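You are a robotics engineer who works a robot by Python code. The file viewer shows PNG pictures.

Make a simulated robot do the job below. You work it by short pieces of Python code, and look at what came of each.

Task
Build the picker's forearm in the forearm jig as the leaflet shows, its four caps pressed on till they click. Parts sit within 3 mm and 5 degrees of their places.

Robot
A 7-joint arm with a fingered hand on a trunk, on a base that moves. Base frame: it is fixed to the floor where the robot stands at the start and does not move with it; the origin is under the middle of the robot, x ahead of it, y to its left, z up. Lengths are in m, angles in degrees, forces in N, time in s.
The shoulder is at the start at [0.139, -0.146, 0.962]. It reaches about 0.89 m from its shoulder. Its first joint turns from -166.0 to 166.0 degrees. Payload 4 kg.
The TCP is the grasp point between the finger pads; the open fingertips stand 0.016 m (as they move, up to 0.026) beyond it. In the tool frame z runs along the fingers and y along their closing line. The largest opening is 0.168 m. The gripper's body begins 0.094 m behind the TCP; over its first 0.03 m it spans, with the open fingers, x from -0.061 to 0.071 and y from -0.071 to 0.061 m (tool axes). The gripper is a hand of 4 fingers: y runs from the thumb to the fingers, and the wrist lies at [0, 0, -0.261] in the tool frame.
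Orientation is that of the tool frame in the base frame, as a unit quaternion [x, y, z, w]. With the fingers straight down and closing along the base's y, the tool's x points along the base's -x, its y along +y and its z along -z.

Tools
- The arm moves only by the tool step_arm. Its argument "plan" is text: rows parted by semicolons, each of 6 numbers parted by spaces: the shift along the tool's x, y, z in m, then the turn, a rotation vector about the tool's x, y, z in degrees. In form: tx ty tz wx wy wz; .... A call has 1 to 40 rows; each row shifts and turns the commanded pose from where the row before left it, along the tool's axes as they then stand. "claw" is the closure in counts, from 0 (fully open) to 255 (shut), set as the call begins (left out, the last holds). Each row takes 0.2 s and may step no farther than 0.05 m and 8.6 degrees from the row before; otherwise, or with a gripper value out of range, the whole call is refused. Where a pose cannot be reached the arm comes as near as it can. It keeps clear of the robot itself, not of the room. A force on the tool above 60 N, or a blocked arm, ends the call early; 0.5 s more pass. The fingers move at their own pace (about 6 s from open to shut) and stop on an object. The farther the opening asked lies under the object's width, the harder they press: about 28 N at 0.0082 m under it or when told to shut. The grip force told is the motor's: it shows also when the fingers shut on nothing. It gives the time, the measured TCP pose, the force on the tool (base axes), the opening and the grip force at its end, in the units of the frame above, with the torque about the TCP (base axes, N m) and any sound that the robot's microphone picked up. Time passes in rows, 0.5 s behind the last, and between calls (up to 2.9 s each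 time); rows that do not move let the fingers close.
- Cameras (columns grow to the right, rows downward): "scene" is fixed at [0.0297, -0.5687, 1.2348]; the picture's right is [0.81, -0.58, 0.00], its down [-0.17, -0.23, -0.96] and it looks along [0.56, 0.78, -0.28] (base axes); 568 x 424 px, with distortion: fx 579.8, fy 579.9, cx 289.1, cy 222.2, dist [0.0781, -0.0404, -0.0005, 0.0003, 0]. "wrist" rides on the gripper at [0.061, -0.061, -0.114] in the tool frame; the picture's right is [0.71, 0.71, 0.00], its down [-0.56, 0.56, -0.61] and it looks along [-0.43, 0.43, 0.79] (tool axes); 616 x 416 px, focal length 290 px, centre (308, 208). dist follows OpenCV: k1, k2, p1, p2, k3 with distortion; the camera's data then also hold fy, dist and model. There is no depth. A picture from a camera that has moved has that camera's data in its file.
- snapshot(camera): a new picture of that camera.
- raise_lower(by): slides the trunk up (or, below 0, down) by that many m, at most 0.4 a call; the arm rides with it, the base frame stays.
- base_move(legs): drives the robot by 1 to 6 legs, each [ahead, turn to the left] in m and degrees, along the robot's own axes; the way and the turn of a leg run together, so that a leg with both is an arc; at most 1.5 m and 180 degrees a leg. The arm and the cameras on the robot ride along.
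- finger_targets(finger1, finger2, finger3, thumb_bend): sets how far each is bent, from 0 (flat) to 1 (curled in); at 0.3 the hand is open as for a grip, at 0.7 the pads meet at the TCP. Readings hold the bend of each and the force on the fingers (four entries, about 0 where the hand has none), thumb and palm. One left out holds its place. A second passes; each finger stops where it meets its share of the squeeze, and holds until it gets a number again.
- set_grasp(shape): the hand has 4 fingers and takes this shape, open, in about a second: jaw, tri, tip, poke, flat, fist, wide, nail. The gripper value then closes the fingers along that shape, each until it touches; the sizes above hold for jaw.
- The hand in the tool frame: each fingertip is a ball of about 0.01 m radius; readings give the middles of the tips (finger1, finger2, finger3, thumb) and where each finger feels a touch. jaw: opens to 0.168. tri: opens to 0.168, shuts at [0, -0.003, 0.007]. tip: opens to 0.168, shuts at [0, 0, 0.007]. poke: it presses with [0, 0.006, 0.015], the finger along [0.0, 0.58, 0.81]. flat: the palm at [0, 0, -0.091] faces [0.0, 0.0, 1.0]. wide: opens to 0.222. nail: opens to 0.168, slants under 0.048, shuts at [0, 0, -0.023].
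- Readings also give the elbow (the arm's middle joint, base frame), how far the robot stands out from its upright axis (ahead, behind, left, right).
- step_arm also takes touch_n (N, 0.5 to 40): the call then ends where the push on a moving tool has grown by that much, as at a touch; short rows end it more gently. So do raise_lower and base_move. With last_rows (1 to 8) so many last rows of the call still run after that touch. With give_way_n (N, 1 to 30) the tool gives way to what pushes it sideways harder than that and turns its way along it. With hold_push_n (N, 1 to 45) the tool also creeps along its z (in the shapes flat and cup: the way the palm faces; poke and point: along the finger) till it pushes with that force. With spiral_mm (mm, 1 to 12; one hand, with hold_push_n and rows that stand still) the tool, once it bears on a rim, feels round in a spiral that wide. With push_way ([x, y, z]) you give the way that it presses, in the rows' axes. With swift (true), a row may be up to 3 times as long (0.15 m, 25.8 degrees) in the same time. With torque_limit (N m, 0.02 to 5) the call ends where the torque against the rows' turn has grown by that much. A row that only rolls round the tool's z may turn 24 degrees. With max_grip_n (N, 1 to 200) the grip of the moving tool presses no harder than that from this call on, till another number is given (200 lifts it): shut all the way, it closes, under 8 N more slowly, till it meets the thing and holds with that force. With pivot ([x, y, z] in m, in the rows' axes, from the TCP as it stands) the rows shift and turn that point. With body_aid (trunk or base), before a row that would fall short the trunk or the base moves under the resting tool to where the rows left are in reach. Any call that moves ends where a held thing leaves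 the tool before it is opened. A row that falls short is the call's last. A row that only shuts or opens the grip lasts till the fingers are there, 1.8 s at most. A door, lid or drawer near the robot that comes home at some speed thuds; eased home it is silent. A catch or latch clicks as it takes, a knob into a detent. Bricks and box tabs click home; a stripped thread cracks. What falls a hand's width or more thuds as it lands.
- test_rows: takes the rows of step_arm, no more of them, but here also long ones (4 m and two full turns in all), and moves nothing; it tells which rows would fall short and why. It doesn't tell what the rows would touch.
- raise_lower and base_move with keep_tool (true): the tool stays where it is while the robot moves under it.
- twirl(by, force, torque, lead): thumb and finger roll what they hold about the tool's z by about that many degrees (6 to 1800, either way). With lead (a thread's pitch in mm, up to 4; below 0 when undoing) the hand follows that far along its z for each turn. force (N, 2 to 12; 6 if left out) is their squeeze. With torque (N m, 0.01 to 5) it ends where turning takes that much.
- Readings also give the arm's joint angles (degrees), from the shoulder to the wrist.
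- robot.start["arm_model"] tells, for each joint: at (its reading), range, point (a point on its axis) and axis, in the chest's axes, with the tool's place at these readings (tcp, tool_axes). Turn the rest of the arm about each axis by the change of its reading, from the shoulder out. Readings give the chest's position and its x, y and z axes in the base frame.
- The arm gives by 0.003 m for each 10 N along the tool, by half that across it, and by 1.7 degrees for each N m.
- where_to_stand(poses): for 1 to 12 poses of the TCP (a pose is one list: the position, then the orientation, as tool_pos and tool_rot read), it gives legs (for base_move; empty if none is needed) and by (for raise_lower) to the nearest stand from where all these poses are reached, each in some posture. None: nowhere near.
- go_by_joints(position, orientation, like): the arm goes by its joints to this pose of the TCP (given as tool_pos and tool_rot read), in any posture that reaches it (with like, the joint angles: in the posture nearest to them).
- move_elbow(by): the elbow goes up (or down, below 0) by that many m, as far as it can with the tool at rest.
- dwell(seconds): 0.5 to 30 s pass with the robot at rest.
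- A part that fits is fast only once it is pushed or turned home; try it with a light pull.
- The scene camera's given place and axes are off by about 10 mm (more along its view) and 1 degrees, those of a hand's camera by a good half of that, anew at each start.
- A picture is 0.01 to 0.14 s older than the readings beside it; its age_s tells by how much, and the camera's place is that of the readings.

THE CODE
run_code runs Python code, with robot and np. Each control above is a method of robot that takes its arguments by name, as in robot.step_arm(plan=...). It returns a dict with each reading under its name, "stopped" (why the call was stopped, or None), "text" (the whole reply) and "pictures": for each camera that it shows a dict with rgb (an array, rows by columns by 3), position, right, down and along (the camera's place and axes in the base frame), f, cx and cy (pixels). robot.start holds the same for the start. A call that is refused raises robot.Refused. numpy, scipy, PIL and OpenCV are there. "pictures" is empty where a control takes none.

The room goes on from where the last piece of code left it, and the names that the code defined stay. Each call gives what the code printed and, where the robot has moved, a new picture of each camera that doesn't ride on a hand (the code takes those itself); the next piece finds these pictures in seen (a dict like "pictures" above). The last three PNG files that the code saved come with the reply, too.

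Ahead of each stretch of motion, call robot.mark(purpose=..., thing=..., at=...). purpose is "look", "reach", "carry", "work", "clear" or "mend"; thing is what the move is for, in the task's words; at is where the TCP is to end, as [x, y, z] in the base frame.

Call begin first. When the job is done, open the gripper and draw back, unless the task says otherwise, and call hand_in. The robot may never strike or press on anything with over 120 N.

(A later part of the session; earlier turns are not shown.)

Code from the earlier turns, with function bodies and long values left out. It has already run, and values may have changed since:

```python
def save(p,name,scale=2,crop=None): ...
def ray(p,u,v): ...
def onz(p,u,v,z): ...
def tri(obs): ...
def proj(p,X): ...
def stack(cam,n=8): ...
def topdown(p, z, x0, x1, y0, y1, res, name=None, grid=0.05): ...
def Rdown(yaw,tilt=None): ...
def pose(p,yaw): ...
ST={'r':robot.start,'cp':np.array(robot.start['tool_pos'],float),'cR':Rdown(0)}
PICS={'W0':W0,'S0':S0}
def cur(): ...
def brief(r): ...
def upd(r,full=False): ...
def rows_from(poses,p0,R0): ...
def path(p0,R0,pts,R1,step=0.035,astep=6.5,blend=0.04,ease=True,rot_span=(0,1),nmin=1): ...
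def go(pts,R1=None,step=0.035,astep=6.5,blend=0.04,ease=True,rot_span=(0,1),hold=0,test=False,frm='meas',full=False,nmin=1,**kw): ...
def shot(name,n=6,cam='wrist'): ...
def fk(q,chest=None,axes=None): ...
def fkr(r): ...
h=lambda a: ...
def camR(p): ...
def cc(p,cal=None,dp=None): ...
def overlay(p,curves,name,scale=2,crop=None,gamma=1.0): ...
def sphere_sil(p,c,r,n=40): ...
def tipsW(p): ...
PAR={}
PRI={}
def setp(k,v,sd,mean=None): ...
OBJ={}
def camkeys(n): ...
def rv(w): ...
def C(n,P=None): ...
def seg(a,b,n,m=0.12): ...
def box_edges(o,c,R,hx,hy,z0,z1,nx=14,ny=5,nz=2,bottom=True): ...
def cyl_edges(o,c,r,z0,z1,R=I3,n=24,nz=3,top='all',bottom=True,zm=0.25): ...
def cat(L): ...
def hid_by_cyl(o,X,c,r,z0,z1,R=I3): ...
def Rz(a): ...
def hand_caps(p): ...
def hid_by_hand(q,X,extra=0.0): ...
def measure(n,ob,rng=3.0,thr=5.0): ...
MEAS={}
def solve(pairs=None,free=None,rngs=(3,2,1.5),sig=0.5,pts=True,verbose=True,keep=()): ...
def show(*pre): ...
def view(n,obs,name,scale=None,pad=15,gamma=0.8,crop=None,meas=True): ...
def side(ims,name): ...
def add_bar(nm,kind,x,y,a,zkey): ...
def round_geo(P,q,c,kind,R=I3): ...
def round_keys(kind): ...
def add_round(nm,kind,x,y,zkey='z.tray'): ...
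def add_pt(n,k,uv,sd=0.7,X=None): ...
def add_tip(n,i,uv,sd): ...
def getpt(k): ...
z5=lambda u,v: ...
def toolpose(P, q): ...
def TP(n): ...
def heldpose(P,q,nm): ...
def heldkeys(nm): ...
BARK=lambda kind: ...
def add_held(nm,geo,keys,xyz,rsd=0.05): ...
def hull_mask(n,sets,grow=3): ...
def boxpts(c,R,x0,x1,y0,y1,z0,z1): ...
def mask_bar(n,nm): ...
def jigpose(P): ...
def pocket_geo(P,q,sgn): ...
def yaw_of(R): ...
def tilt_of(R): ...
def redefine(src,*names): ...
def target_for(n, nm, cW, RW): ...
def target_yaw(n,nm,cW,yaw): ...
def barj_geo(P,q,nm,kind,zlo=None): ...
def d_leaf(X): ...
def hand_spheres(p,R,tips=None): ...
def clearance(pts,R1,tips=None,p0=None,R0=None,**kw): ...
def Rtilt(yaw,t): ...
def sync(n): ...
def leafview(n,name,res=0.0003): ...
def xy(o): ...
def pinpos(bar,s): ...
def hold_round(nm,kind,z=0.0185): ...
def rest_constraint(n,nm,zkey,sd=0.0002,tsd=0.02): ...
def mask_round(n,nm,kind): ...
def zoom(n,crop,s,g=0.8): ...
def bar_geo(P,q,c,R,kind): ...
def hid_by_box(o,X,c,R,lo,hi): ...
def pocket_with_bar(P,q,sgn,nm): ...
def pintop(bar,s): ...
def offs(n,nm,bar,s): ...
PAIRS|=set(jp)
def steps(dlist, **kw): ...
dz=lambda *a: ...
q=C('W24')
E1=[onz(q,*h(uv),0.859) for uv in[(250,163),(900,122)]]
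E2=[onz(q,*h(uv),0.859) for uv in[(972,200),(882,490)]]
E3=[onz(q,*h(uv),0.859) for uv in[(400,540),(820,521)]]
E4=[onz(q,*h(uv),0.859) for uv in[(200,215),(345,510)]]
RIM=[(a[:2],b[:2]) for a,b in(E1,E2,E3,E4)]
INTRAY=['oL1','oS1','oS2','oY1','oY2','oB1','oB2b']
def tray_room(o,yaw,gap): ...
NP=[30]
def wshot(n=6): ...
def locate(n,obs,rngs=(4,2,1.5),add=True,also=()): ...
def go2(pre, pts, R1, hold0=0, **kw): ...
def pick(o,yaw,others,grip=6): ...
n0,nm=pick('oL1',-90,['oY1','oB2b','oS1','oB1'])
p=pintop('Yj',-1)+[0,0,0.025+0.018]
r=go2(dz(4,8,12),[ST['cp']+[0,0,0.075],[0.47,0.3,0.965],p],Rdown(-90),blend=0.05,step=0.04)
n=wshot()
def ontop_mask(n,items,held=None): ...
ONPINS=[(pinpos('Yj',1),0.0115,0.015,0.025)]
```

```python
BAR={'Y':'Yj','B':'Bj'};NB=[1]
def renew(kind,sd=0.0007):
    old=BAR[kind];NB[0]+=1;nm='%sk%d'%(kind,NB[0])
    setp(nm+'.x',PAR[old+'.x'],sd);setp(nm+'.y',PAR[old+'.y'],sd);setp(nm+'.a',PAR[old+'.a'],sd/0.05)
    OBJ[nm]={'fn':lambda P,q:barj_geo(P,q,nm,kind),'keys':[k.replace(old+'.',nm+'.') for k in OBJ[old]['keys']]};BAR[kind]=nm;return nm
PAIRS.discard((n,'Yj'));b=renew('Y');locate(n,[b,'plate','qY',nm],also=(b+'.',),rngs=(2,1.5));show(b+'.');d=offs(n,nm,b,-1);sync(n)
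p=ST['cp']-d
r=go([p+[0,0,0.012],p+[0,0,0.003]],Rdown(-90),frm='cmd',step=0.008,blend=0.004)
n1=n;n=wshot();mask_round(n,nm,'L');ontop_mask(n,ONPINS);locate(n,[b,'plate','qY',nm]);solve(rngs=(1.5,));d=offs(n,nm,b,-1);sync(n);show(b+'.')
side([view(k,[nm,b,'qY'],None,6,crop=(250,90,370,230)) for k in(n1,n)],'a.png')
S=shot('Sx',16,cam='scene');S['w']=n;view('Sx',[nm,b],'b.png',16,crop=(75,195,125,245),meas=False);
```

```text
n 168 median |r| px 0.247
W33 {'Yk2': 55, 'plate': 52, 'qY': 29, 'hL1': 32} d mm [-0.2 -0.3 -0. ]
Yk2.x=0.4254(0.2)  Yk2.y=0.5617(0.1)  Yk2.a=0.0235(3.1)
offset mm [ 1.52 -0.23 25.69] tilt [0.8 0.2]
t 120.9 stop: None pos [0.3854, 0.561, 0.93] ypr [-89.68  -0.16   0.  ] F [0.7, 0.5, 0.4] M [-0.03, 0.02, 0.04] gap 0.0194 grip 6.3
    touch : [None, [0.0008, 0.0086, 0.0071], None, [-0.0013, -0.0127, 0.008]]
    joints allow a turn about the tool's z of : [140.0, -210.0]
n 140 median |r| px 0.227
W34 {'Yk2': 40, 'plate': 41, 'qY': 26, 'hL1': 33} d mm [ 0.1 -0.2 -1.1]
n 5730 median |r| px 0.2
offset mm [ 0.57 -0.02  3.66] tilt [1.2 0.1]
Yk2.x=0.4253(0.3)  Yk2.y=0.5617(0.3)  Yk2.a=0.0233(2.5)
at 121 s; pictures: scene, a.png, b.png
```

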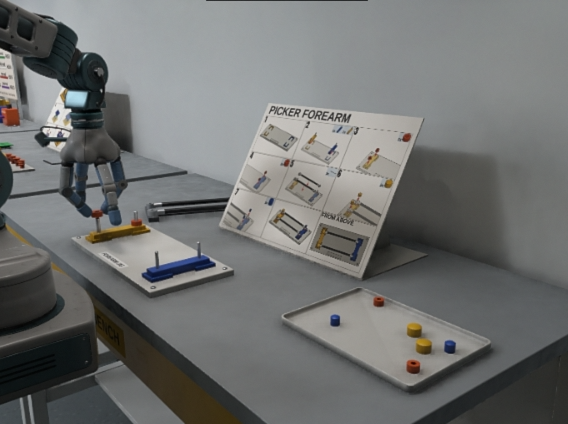

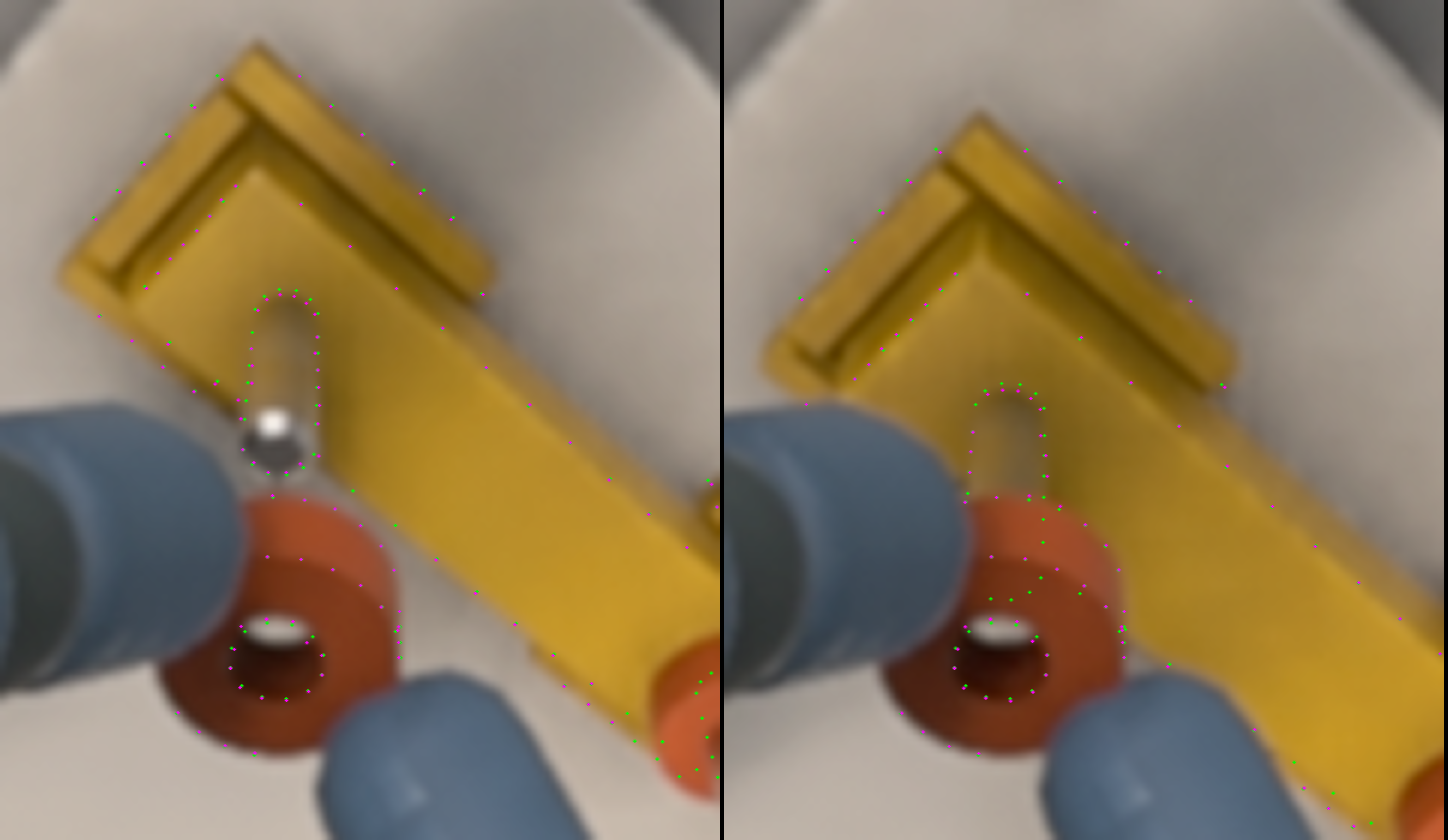

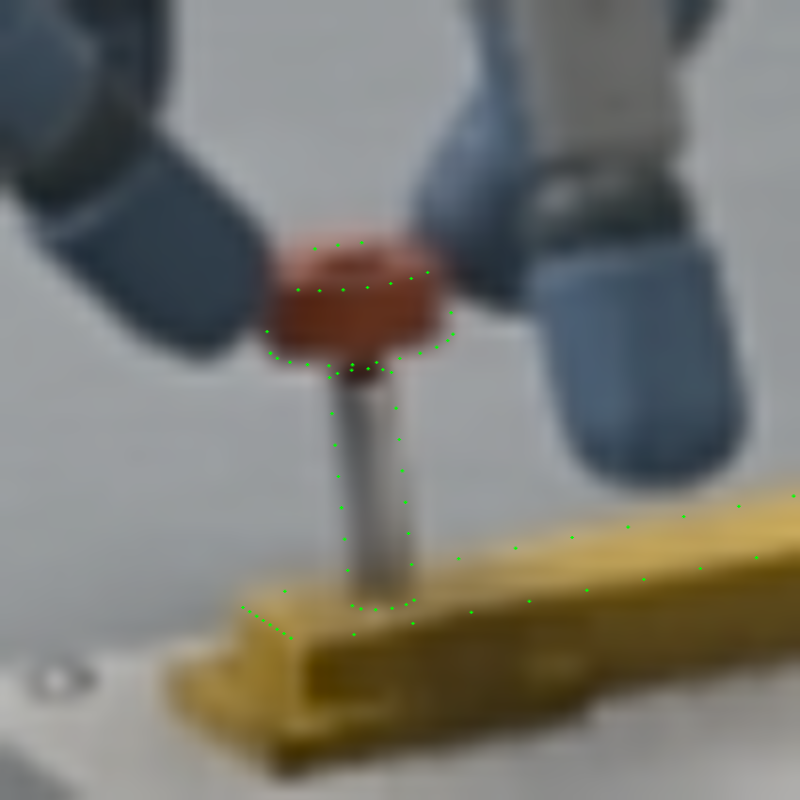

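```python
def insert(d,depth=0.027,touch=2):
    z0=ST['cp'][2]-d[2];tot=(depth+d[2])*1000
    L=[1,1.5,1.5,1.5,1.5,2,3];rest=tot-sum(L)-2;k=int(np.ceil(rest/4.5));L+=[rest/k]*k+[2]
    rows=dz(*[-x for x in L]);rows[0]=rows[0]-[d[0],d[1],0]
    r=steps(rows,touch_n=touch);dep=(z0-r['tool_pos'][2])*1000;print('depth on pin mm',round(dep,1));return dep
dep=insert(d)
n=wshot();view(n,[nm,b],'a.png',5,crop=(220,100,420,260))
for o in('oS2','oS1'):
    for yw in range(-135,46,15): print(o,yw,tray_room(o,yw,0.027))
```

```text
t 123.7 stop: None pos [0.3844, 0.5607, 0.8977] ypr [-89.76  -0.16   0.  ] F [0.1, -0.3, 0.1] M [0.0, 0.01, -0.02] gap 0.0194 grip 6.3
    touch : [None, [0.001, 0.0096, 0.0071], None, [-0.001, -0.012, 0.0078]]
    joints allow a turn about the tool's z of : [140.0, -210.0]
depth on pin mm 26.8
oS2 -135 [(-2, 'rim'), (-13, 'oY1'), 172]
oS2 -120 [(3, 'rim'), (12, 'oY1'), 167]
oS2 -105 [(5, 'rim'), (26, 'oB1'), 175]
oS2 -90 [(4, 'rim'), (15, 'oB1'), 195]
oS2 -75 [(5, 'rim'), (3, 'rim'), 223]
oS2 -60 [(5, 'rim'), (-10, 'rim'), 241]
oS2 -45 [(0, 'rim'), (10, 'rim'), 235]
oS2 -30 [(-4, 'rim'), (9, 'rim'), 233]
oS2 -15 [(-7, 'rim'), (-13, 'rim'), 236]
oS2 0 [(-8, 'rim'), (-1, 'rim'), 243]
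oS2 15 [(-7, 'rim'), (1, 'rim'), 217]
oS2 30 [(-5, 'rim'), (-3, 'oY1'), 190]
oS2 45 [(-2, 'rim'), (-13, 'oY1'), 172]
oS1 -135 [(-10, 'rim'), (23, 'rim'), 4]
oS1 -120 [(-12, 'rim'), (2, 'oY1'), -2]
oS1 -105 [(-13, 'rim'), (-16, 'oY1'), 23]
oS1 -90 [(-12, 'rim'), (10, 'oY1'), 50]
oS1 -75 [(-12, 'rim'), (-12, 'rim'), 73]
oS1 -60 [(-12, 'rim'), (11, 'rim'), 62]
oS1 -45 [(-12, 'rim'), (-1, 'rim'), 55]
oS1 -30 [(-7, 'rim'), (-13, 'rim'), 55]
oS1 -15 [(-2, 'rim'), (8, 'rim'), 62]
oS1 0 [(4, 'rim'), (-7, 'oB1'), 72]
oS1 15 [(1, 'rim'), (-1, 'oB1'), 62]
oS1 30 [(-5, 'rim'), (23, 'oB1'), 34]
oS1 45 [(-10, 'rim'), (23, 'rim'), 4]
at 124 s; pictures: scene, a.png
```

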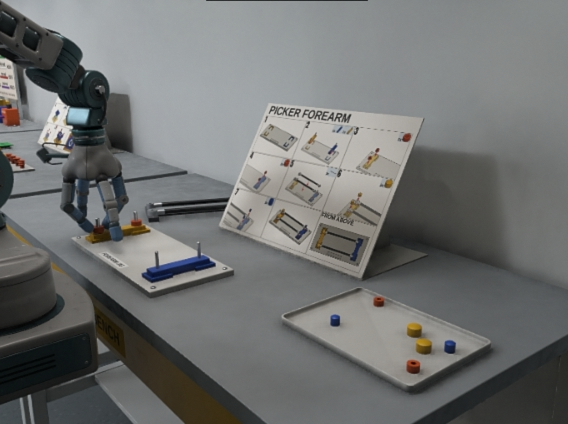

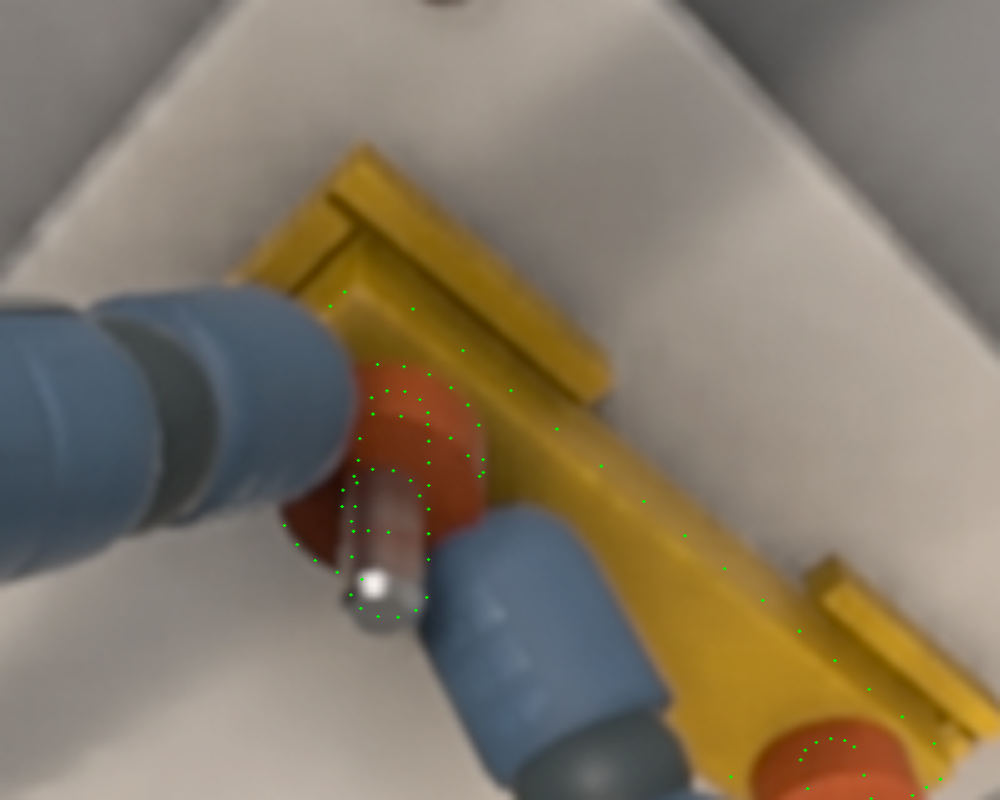

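```python
ONPINS=[(pinpos(BAR['Y'],s),0.0115,0.015,0.025) for s in(1,-1)]
robot.mark(purpose='clear',thing='wide red spacer',at=list(ST['cp']+[0,0,0.04]))
r=steps(dz(0,0,0,3,8,13,16),claw=212)
robot.mark(purpose='reach',thing='narrow red spacer',at=[*xy('oS2'),0.872])
r=go2([],[ST['cp']+[0.015,-0.03,0.02],[0.49,0.28,0.96],[*xy('oS2'),0.935],[*xy('oS2'),0.895]],Rdown(-100),blend=0.05,step=0.045,rot_span=(0.08,0.9));print(r['joint angles'],r['fingertips'])
n=wshot();locate(n,['oS2','oB2b','oY2','oY1']);sync(n);print(ST['cp'],xy('oS2'))
view(n,['oS2','oB2b','oY2','oY1'],'a.png',2,crop=(0,0,616,416));
```

```text
t 126.1 stop: None pos [0.3855, 0.5601, 0.9382] ypr [-89.84  -0.49   0.16] F [-0.7, 0.9, -0.1] M [0.01, -0.04, 0.01] gap 0.0295 grip 0.0
    joints allow a turn about the tool's z of : [140.0, -210.0]
t 130.5 stop: None pos [0.5156, -0.1526, 0.8931] ypr [-99.98   0.06   0.25] F [0.1, -0.1, -0.9] M [-0.02, 0.0, -0.06] gap 0.0295 grip 0.1
    joints allow a turn about the tool's z of : [300.0, -120.0]
[-0.8, 67.8, 40.7, 69.0, -0.1, 70.6, -55.5] [[0.1241, -0.0007, -0.0123], [0.0001, 0.0229, 0.0059], [-0.124, 0.0001, -0.0119], [0.0007, -0.0226, 0.0054]]
n 125 median |r| px 0.19
W36 {'oS2': 47, 'oB2b': 39, 'oY2': 39, 'oY1': 0} d mm [-0.3  1.7 -0.5]
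[ 0.5158 -0.1519  0.8931] [ 0.5177 -0.1511]
at 131 s; pictures: scene, a.png
```

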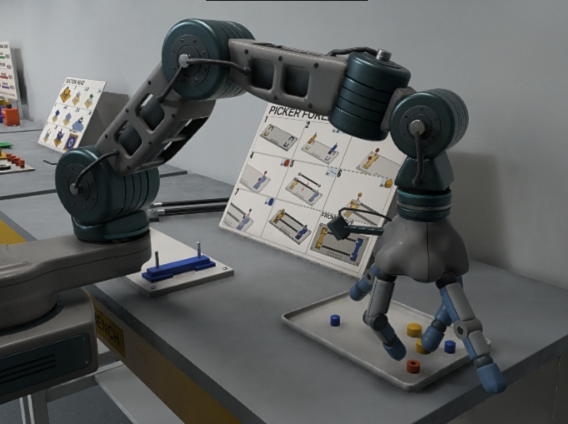

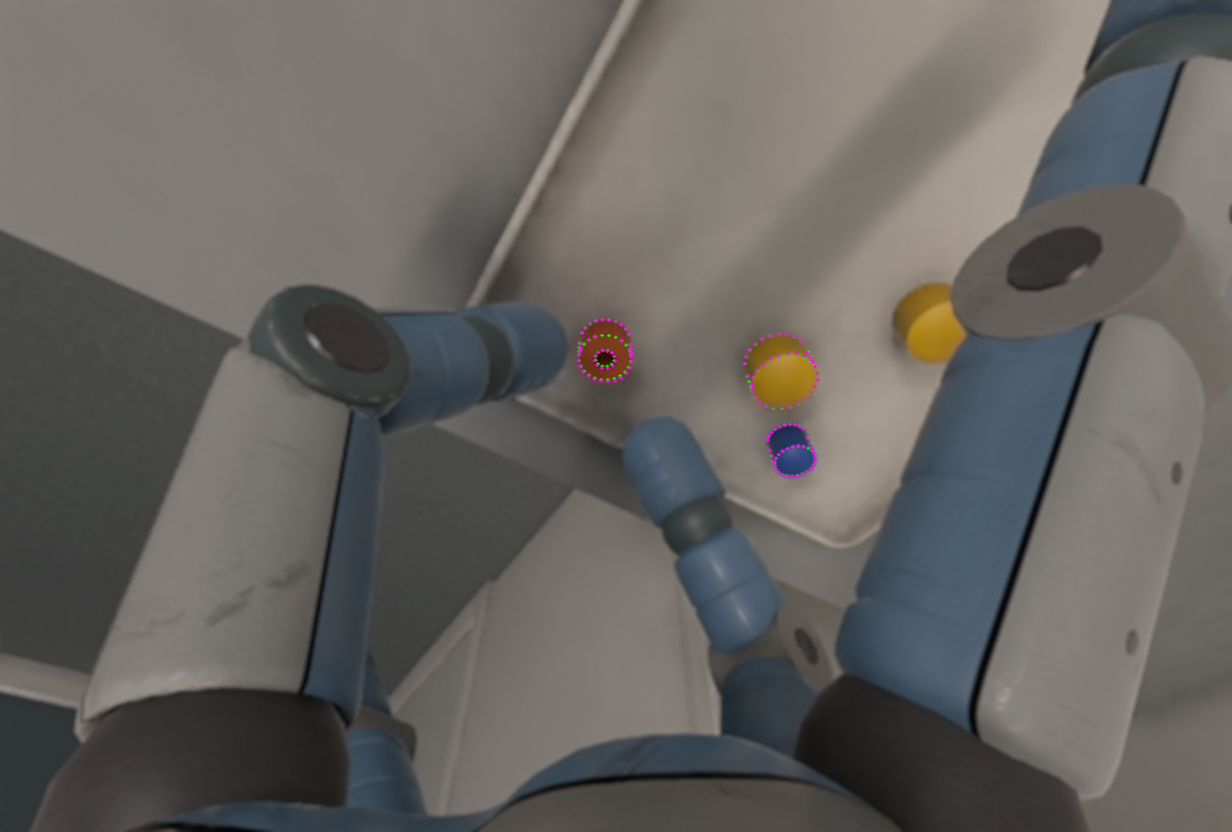

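```python
solve(rngs=(2,1.5));show('k.','oS2');sync(n)
n0,nm=pick('oS2',-100,['oY2','oB2b','oY1'])
robot.mark(purpose='carry',thing='narrow red spacer',at=list(pinpos('Bj',-1)+[0,0,0.035]))
view(n0,[nm],'a.png',5,crop=(240,130,380,250))
assert 0.010<ST['r']['finger_gap']<0.017
p=pintop('Bj',-1)+[0,0,0.022+0.018]
r=go2(dz(4,8,12),[ST['cp']+[0,0,0.07],[0.43,0.15,0.955],p],Rdown(-90),blend=0.05,step=0.035);print(r['joint angles'])
def look_pin(nm,kind,bk,s,new=True):
    n=wshot();mask_round(n,nm,kind);ontop_mask(n,ONPINS)
    locate(n,[BAR[bk],'plate','q'+bk,nm],add=False)
    if new: renew(bk)
    locate(n,[BAR[bk],'plate','q'+bk,nm],also=(BAR[bk]+'.',) if new else (),rngs=(2,1.5));solve(rngs=(1.5,));show(nm+'.',BAR[bk]+'.');d=offs(n,nm,BAR[bk],s);sync(n);return n,d
n,d=look_pin(nm,'S','B',-1)
view(n,[nm,BAR['B'],'plate','qB'],'b.png',4,crop=(160,30,460,280));
```

```text
n 5862 median |r| px 0.198
k.rL=0.0108(0.0)  k.hL=0.0097(0.1)  k.iL=0.0041(0.0)  k.rS=0.0077(0.0)  k.hS=0.0095(0.1)  k.iS=0.0029(0.1)  k.rY=0.0097(0.0)  k.hY=0.0115(0.1)  k.rB=0.0068(0.0)  k.hB=0.0114(0.1)
oS2.x=0.5177(0.3)  oS2.y=-0.1515(0.3)
t 132.5 stop: None pos [0.5154, -0.1528, 0.8715] ypr [-99.98   0.35  -0.29] F [0.4, -0.6, -0.4] M [-0.02, 0.01, 0.01] gap 0.0298 grip 0.0
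    touch : [None, [0.0035, 0.024, 0.0178], None, None]
    joints allow a turn about the tool's z of : [220.0, -120.0]
t 134.7 stop: None pos [0.5153, -0.1524, 0.8713] ypr [-99.98   0.35  -0.29] F [-0.7, 0.2, 0.8] M [0.03, 0.02, 0.02] gap 0.0142 grip 6.3
    mean force : [0.02, -0.06, 0.83]
    touch : [None, [-0.0016, 0.0071, 0.007], None, [0.001, -0.0075, 0.0064]]
    joints allow a turn about the tool's z of : [220.0, -120.0]
[[0.105, 0.0008, 0.0025], [0.0003, 0.0143, 0.006], [-0.1058, -0.0001, 0.0008], [0.0002, -0.0145, 0.0065]] [0.0, 4.2, 0.1, 0.0, 4.3, 0.0]
n 103 median |r| px 0.18
W37 {'oY2': 40, 'oB2b': 40, 'oY1': 0, 'hS2': 23} d mm [0.  0.1 0.4]
n 104 median |r| px 0.118
hS2.x=0.0009(0.2)  hS2.rx=0.0079(17.7)  hS2.y=-0.0005(0.3)  hS2.ry=0.0002(15.9)  hS2.z=0.0174(0.3)  hS2.rz=0.0000(0.1)
t 139.2 stop: None pos [0.3892, 0.302, 0.9467] ypr [-90.24  -0.24   0.08] F [-0.2, -0.2, -0.8] M [-0.02, -0.02, -0.02] gap 0.0142 grip 6.1
    touch : [None, [0.0001, 0.0066, 0.0074], None, [0.0004, -0.008, 0.0076]]
    joints allow a turn about the tool's z of : [210.0, -140.0]
[-64.0, 101.9, -21.6, 137.0, -0.3, 64.3, -36.0]
n 156 median |r| px 0.267
W38 {'Bj': 79, 'plate': 21, 'qB': 32, 'hS2': 24} d mm [0.9 0.9 0.3]
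n 155 median |r| px 0.202
W38 {'Bk3': 78, 'plate': 21, 'qB': 32, 'hS2': 24} d mm [0.9 0.8 0.2]
n 6104 median |r| px 0.199
hS2.x=0.0009(0.3)  hS2.rx=0.0145(16.0)  hS2.y=-0.0004(0.3)  hS2.ry=0.0046(12.7)  hS2.z=0.0173(0.7)  hS2.rz=0.0000(0.1)
Bk3.x=0.4318(0.2)  Bk3.y=0.3020(0.3)  Bk3.a=0.0256(2.7)
offset mm [-0.86  2.38 23.29] tilt [1.1 0.2]
at 139 s; pictures: scene, a.png, b.png
```

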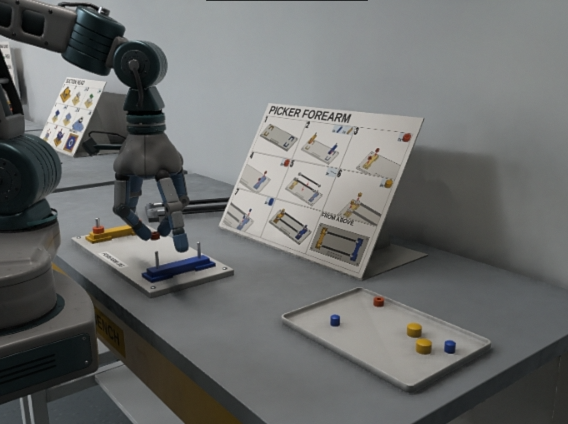

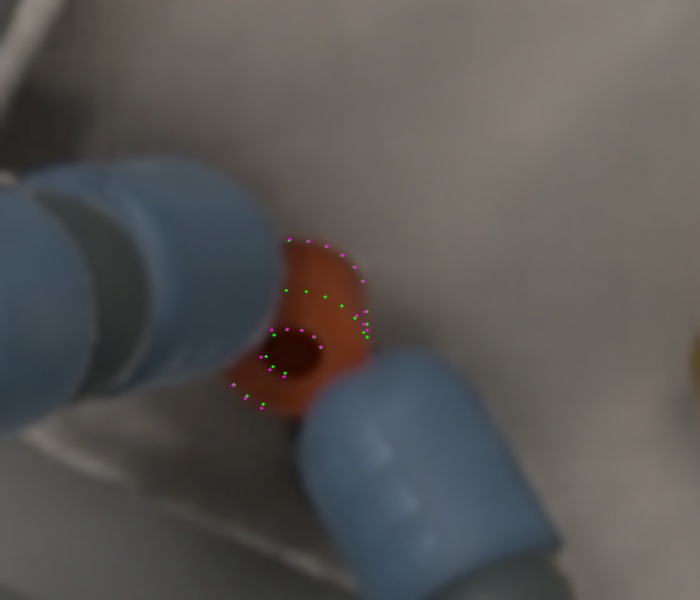

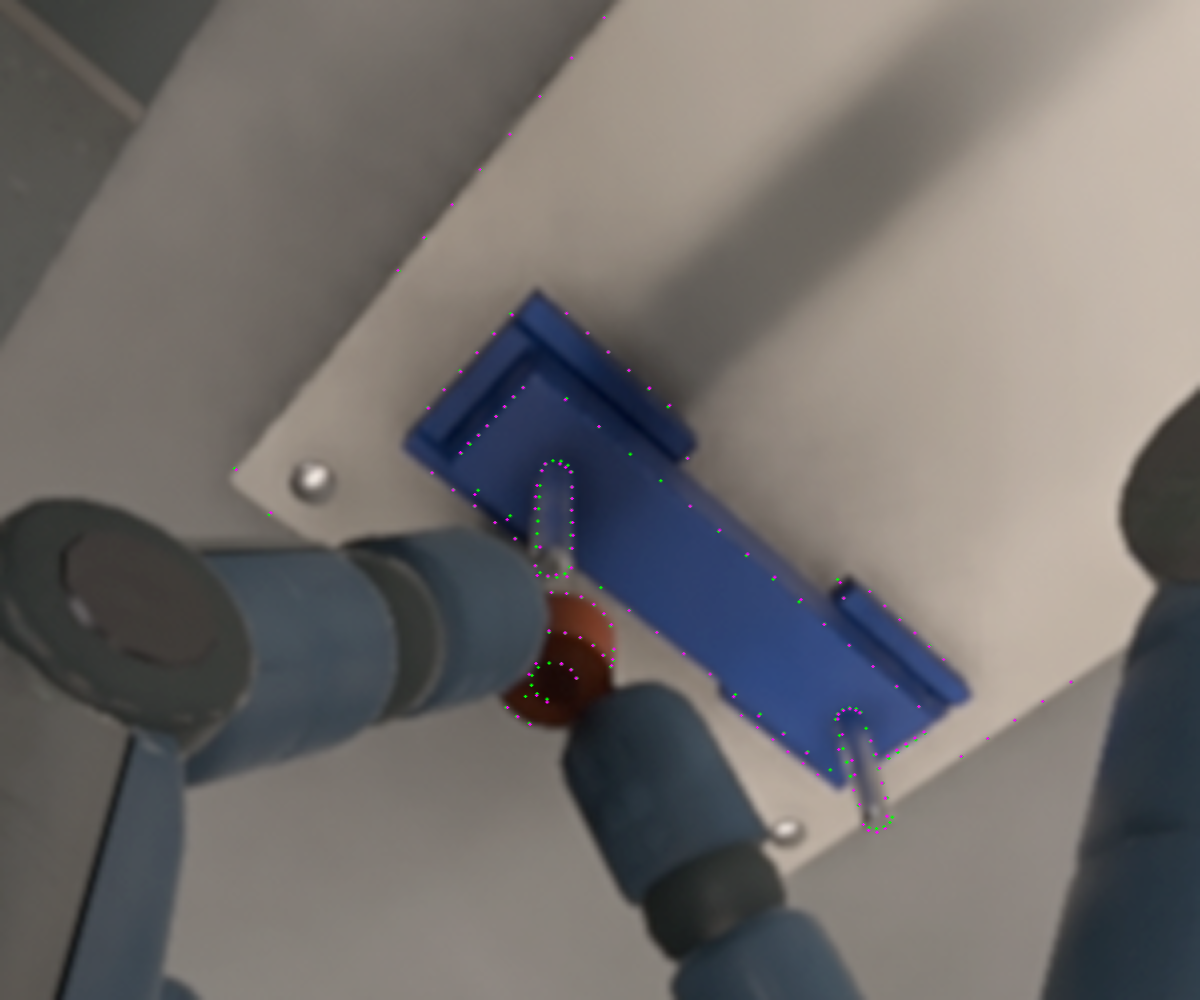

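```python
def hover(d,yaw,hgt=0.003):
    p=ST['cp']-d
    r=go([p+[0,0,0.012],p+[0,0,hgt]],Rdown(yaw),frm='cmd',step=0.008,blend=0.004);print(r['joint angles'])
def scene_check(n,obs,X,name,half=25):
    S=shot('Sx',16,cam='scene');S['w']=n;u,v=proj(C('Sx'),X)[0].round().astype(int);return view('Sx',obs,name,14,crop=(u-half,v-half,u+half,v+half),meas=False)
OBJ[nm]['extra']=-0.0012
hover(d,-90)
n,d=look_pin(nm,'S','B',-1,new=False)
side([view(n,[nm,BAR['B'],'qB'],None,6,crop=(250,100,370,230),gamma=0.6),scene_check(n,[nm,BAR['B']],pintop(BAR['B'],-1),None)],'a.png')
```

```text
t 140.8 stop: None pos [0.392, 0.2994, 0.9268] ypr [-89.68  -0.32   0.  ] F [-0.6, -0.6, -0.9] M [0.02, 0.01, 0.0] gap 0.0155 grip 5.4
    touch : [None, [-0.0007, 0.0079, 0.0077], None, [0.0009, -0.0072, 0.0055]]
    joints allow a turn about the tool's z of : [210.0, -140.0]
[-68.1, 105.8, -16.1, 136.9, -0.3, 59.1, -36.3]
n 137 median |r| px 0.373
W39 {'Bk3': 69, 'plate': 16, 'qB': 29, 'hS2': 23} d mm [0.7 0.1 0.3]
n 137 median |r| px 0.303
W39 {'Bk3': 69, 'plate': 16, 'qB': 29, 'hS2': 23} d mm [0.7 0.1 0.3]
n 6262 median |r| px 0.199
hS2.x=0.0010(0.3)  hS2.rx=0.0136(15.6)  hS2.y=-0.0004(0.3)  hS2.ry=0.0059(11.7)  hS2.z=0.0172(0.7)  hS2.rz=0.0000(0.1)
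Bk3.x=0.4317(0.2)  Bk3.y=0.3021(0.2)  Bk3.a=0.0257(2.0)
offset mm [ 0.3  -0.95  3.32] tilt [1.  0.4]
at 141 s; pictures: scene, a.png
```

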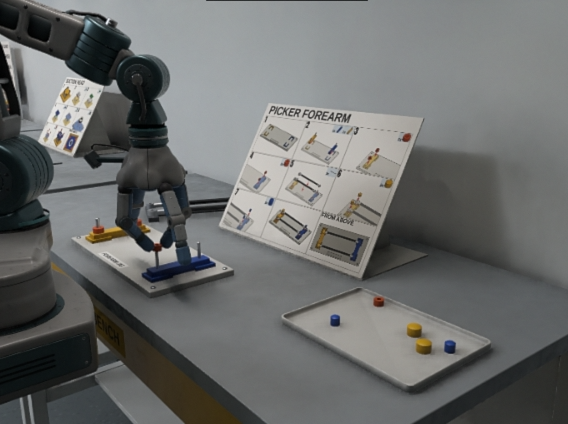

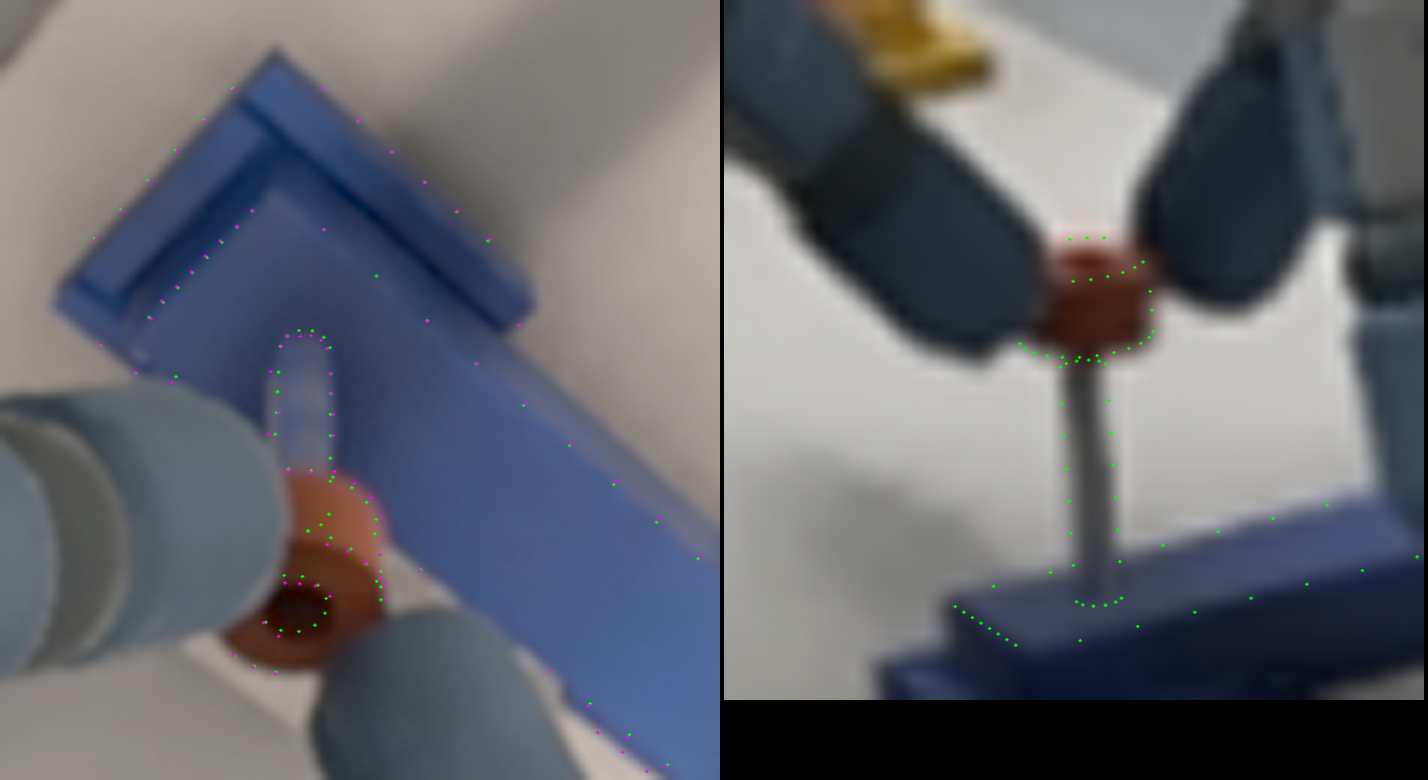

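```python
NH=[0]
def rehold(nm,kind,sd=(0.0005,0.0005,0.0002),rsd=0.02):
    NH[0]+=1;new='h%s_%d'%(kind,NH[0]);hold_round(new,kind)
    for a,s in zip('xyz',sd): setp(new+'.'+a,PAR[nm+'.'+a],s)
    for a in 'xy': setp(new+'.r'+a,PAR[nm+'.r'+a],rsd)
    OBJ[new]['extra']=-0.0015;return new
def local_fit(n,nm,kind,bk,s):
    PAIRS.discard((n,nm));new=rehold(nm,kind)
    solve([(n,new),(n,BAR[bk]),(n,'plate'),(n,'q'+bk)],free=lambda k:k.startswith((new+'.',n+'.')),pts=False,rngs=(2,1.5));show(new+'.')
    d=offs(n,new,BAR[bk],s);sync(n);return new,d
print(ST['r']['fingertips'])
nm2,d=local_fit(n,nm,'S','B',-1)
view(n,[nm2,BAR['B']],'a.png',12,crop=(270,140,330,220),gamma=0.6)
dep=insert(d)
n=wshot();view(n,[nm2],'b.png',5,crop=(220,100,420,260),gamma=0.6);
```

```text
[[0.1084, 0.0002, 0.0001], [-0.0001, 0.0146, 0.0061], [-0.098, 0.0001, 0.0046], [-0.0003, -0.0144, 0.0049]]
n 146 median |r| px 0.234
hS_1.x=0.0011(0.2)  hS_1.rx=-0.0049(17.4)  hS_1.y=0.0002(0.2)  hS_1.ry=0.0180(14.9)  hS_1.z=0.0172(0.2)  hS_1.rz=0.0000(0.1)
offset mm [ 0.87 -0.88  3.38] tilt [-0.1  1.1]
t 143.6 stop: None pos [0.3922, 0.2994, 0.8959] ypr [-89.68   0.16   0.32] F [-0.3, -0.3, -0.5] M [-0.03, 0.0, 0.0] gap 0.0143 grip 5.8
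    touch : [None, [-0.0008, 0.0065, 0.0072], None, [0.0005, -0.0073, 0.0081]]
    joints allow a turn about the tool's z of : [210.0, -140.0]
depth on pin mm 27.4
at 144 s; pictures: scene, a.png, b.png
```

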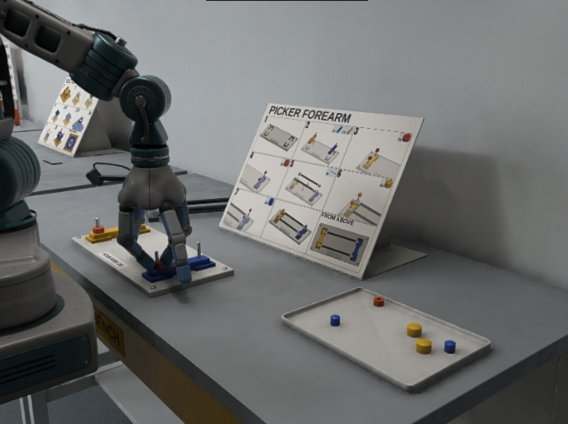

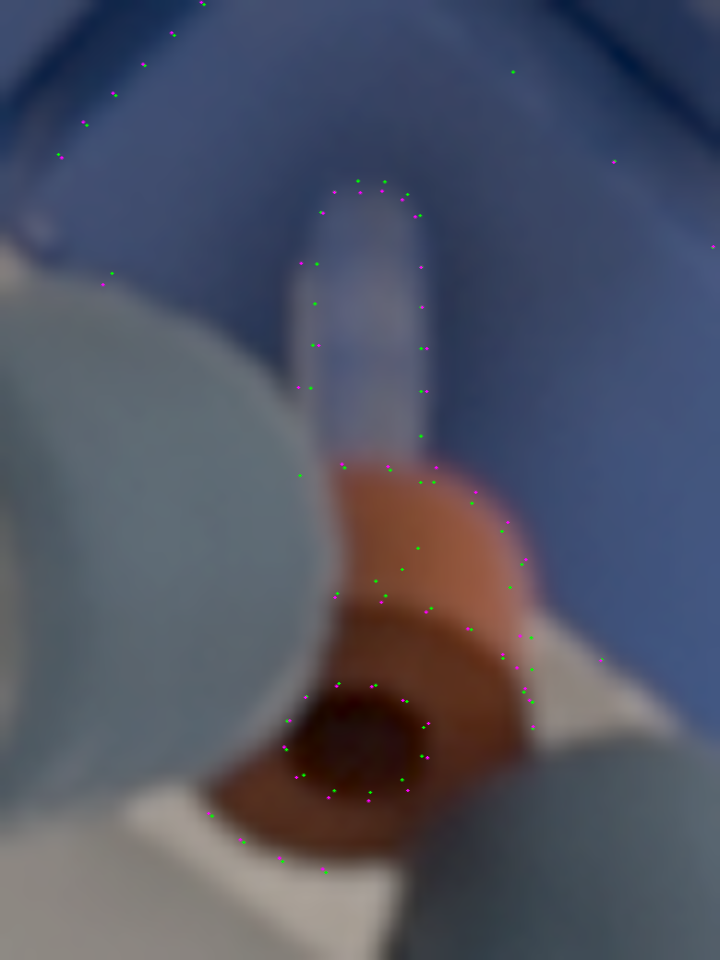

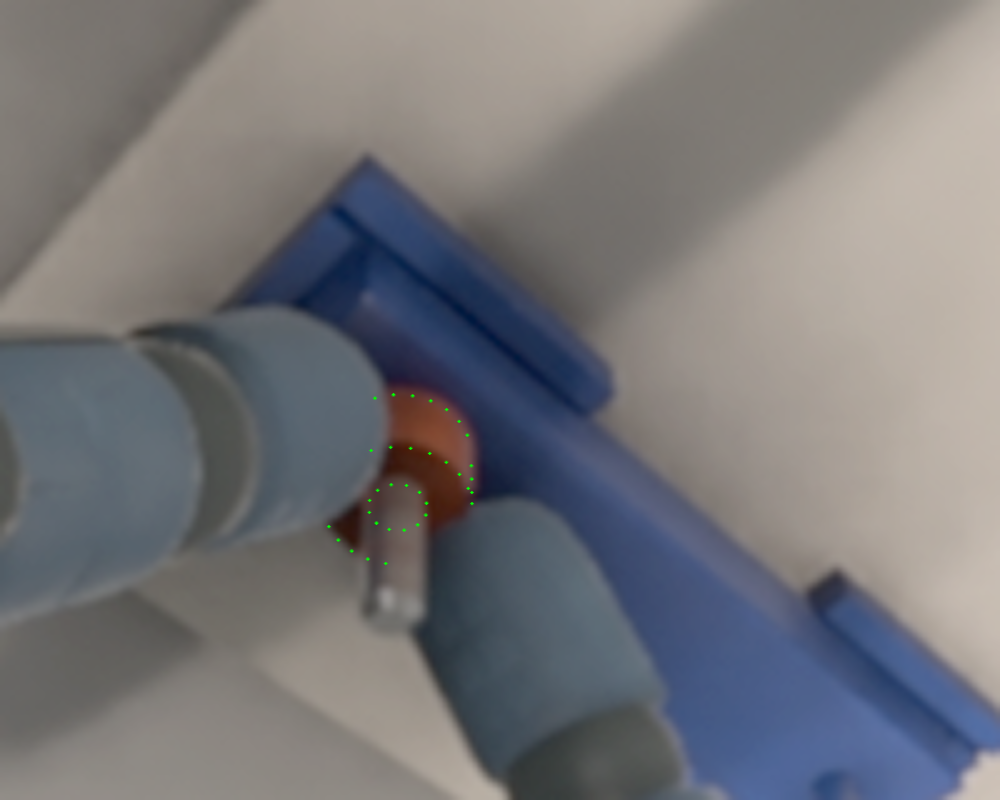

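```python
for yw in(-9,-7,-5,18,20): print(yw,tray_room('oS1',yw,0.027))
ONPINS.append((pinpos(BAR['B'],-1),0.0085,0.015,0.025))
robot.mark(purpose='clear',thing='narrow red spacer',at=list(ST['cp']+[0,0,0.04]))
r=steps(dz(0,0,0,3,8,13,16),claw=214)
robot.mark(purpose='reach',thing='narrow red spacer',at=[*xy('oS1'),0.872])
pts=[ST['cp']+[0.015,-0.03,0.02],[0.53,0.07,0.955],[*xy('oS1'),0.93],[*xy('oS1'),0.895]]
b_=clearance(pts,Rdown(-7),blend=0.05,rot_span=(0.08,0.9));assert b_['leaf'][0]>0.02
r=go2([],pts,Rdown(-7),blend=0.05,step=0.04,astep=8,rot_span=(0.08,0.9));print(r['joint angles'],r['fingertips'])
n=wshot();locate(n,['oS1','oY1','oB1']);sync(n);print(ST['cp'],xy('oS1'))
view(n,['oS1','oY1','oB1'],'a.png',2,crop=(0,0,616,416));
```

```text
-9 [(0, 'rim'), (8, 'oB1'), 66]
-7 [(1, 'rim'), (4, 'oB1'), 68]
-5 [(2, 'rim'), (1, 'oB1'), 69]
18 [(-1, 'rim'), (4, 'oB1'), 57]
20 [(-1, 'rim'), (7, 'oB1'), 53]
t 146.0 stop: None pos [0.3923, 0.3013, 0.9371] ypr [-89.68   0.16   0.32] F [-0.4, 0.0, -0.4] M [0.0, -0.02, 0.01] gap 0.0287 grip 0.0
    joints allow a turn about the tool's z of : [210.0, -140.0]
{'leaf': (0.0807, 'f2.1', array([0.62 , 0.008, 0.895])), 'wall': (0.155, 'f3.2', array([0.62 , 0.008, 0.895])), 'table': (0.0293, 'f4.2', array([0.62 , 0.008, 0.895]))}
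t 149.5 stop: None pos [0.6207, 0.0084, 0.8918] ypr [-7.22  0.34  0.02] F [-0.1, 0.5, -0.6] M [0.03, -0.03, 0.03] gap 0.0287 grip 0.0
    joints allow a turn about the tool's z of : [300.0, -40.0]
[-28.7, 77.0, 40.8, 68.8, 0.8, 70.7, -130.5] [[0.1236, -0.0004, -0.0134], [0.0006, 0.0217, 0.0058], [-0.1242, 0.0, -0.013], [-0.0004, -0.0233, 0.0062]]
n 79 median |r| px 0.244
W41 {'oS1': 44, 'oY1': 17, 'oB1': 18} d mm [-1.4  0.3  1.9]
[0.6205 0.0087 0.8932] [0.6204 0.0078]
at 150 s; pictures: scene, a.png
```

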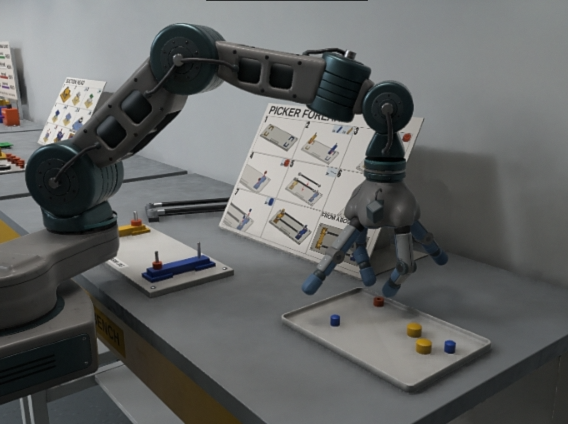

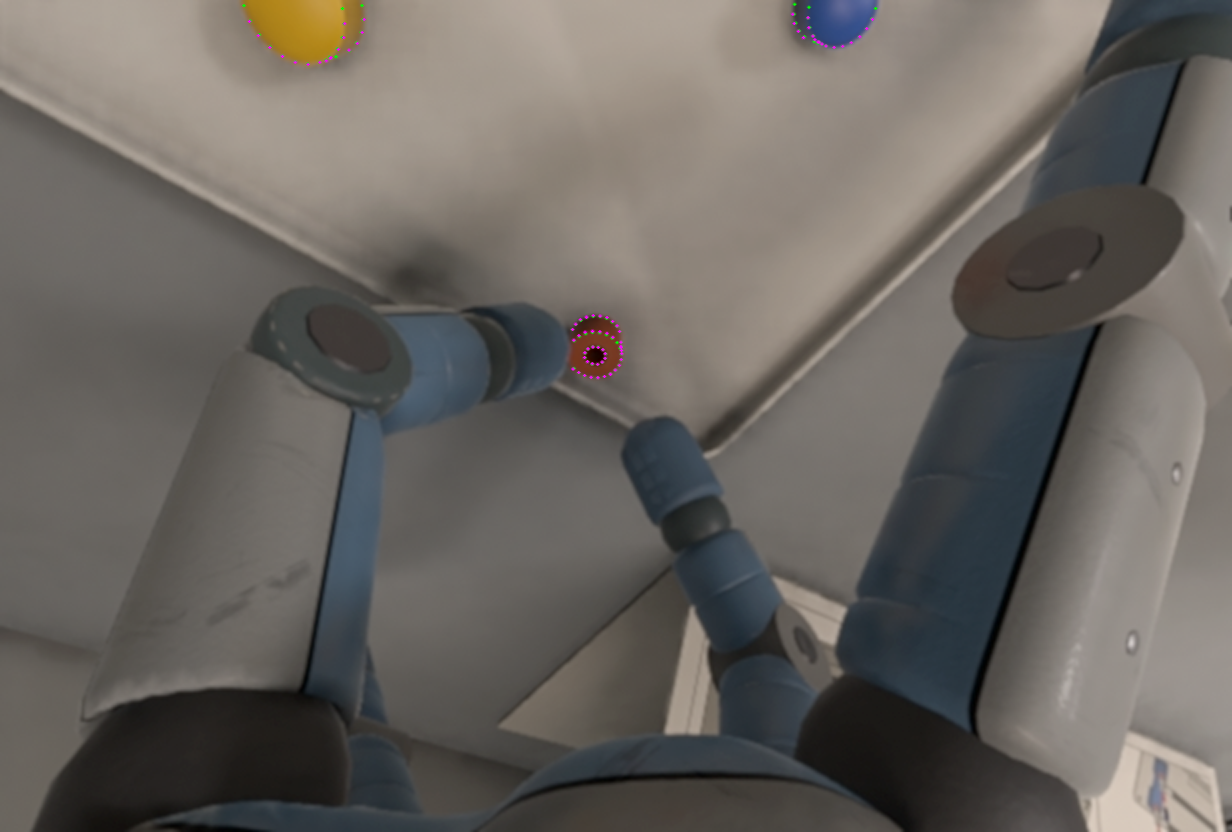

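```python
solve(rngs=(1.5,));sync(n)
n0,nm=pick('oS1',-7,['oY1','oB1']);OBJ[nm]['extra']=-0.0012
robot.mark(purpose='carry',thing='narrow red spacer',at=list(pinpos(BAR['B'],1)+[0,0,0.035]))
view(n0,[nm],'a.png',5,crop=(240,130,380,250))
assert 0.010<ST['r']['finger_gap']<0.017
p=pintop(BAR['B'],1)+[0,0,0.022+0.018]
pts=[ST['cp']+[0,0,0.07],[0.51,0.13,0.955],p];b_=clearance(pts,Rdown(-45),blend=0.05);assert b_['leaf'][0]>0.02
r=go2(dz(4,8,12),pts,Rdown(-45),blend=0.05,step=0.035);print(r['joint angles'])
n,d=look_pin(nm,'S','B',1)
view(n,[nm,BAR['B'],'plate','qB'],'b.png',4,crop=(160,0,460,260));
```

```text
n 6312 median |r| px 0.199
t 152.0 stop: stopped in row 8: the force on the tool changed by as much as was asked; the commanded pose now lies on the row's line, as far along as the tool got pos [0.6196, 0.0081, 0.8719] ypr [-6.77  0.01 -0.23] F [0.0, -1.3, 1.8] M [0.07, 0.0, 0.01] gap 0.0281 grip 0.1
    touch : [None, [-0.0001, 0.0232, 0.0186], None, None]
    joints allow a turn about the tool's z of : [300.0, -40.0]
    stopped in row 8 : the force on the tool changed by as much as was asked; the commanded pose now lies on the row's line, as far along as the tool got
t 153.9 stop: None pos [0.6196, 0.0082, 0.8717] ypr [-6.77  0.01 -0.23] F [0.4, 0.2, 0.7] M [0.03, -0.02, 0.04] gap 0.0121 grip 6.0
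    mean force : [0.03, 0.46, 1.86]
    touch : [None, [-0.0015, 0.0086, 0.0079], None, [0.0012, -0.0076, 0.0088]]
    joints allow a turn about the tool's z of : [300.0, -40.0]
[[0.1043, 0.0003, 0.0021], [-0.0001, 0.0137, 0.0063], [-0.1043, -0.0004, 0.0022], [-0.0006, -0.0159, 0.0057]] [0.1, 5.6, 0.0, 0.1, 5.1, 0.1]
n 62 median |r| px 0.223
W42 {'oY1': 20, 'oB1': 20, 'hS1': 22} d mm [0.5 0.4 0.8]
n 66 median |r| px 0.205
hS1.x=0.0003(0.2)  hS1.rx=0.0113(17.7)  hS1.y=0.0000(0.2)  hS1.ry=-0.0021(15.1)  hS1.z=0.0185(0.3)  hS1.rz=0.0000(0.1)
{'leaf': (0.0744, 'f2.1', array([0.621, 0.008, 0.874])), 'wall': (0.1745, 'f3.2', array([0.621, 0.008, 0.874])), 'table': (0.0086, 'f2.2', array([0.621, 0.008, 0.874]))}
t 157.6 stop: None pos [0.471, 0.3033, 0.9473] ypr [-45.03   0.02   0.26] F [0.5, -0.7, -0.9] M [0.01, 0.01, -0.01] gap 0.0132 grip 5.7
    touch : [None, [-0.001, 0.0065, 0.0081], None, [0.001, -0.0076, 0.007]]
    joints allow a turn about the tool's z of : [240.0, -100.0]
[-67.7, 95.6, -3.5, 120.2, -0.6, 63.5, -71.0]
n 129 median |r| px 0.3
W43 {'Bk3': 48, 'plate': 27, 'qB': 24, 'hS1': 30} d mm [-0.7 -0.8 -0. ]
n 124 median |r| px 0.233
W43 {'Bk4': 43, 'plate': 27, 'qB': 24, 'hS1': 30} d mm [-0.9 -0.9  0.1]
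n 6525 median |r| px 0.2
hS1.x=0.0003(0.2)  hS1.rx=0.0075(16.0)  hS1.y=-0.0002(0.2)  hS1.ry=-0.0009(12.5)  hS1.z=0.0184(0.7)  hS1.rz=-0.0000(0.1)
Bk4.x=0.4314(0.3)  Bk4.y=0.3020(0.2)  Bk4.a=0.0175(3.1)
offset mm [-0.62  1.11 23.38] tilt [0.7 0.2]
at 158 s; pictures: scene, a.png, b.png
```

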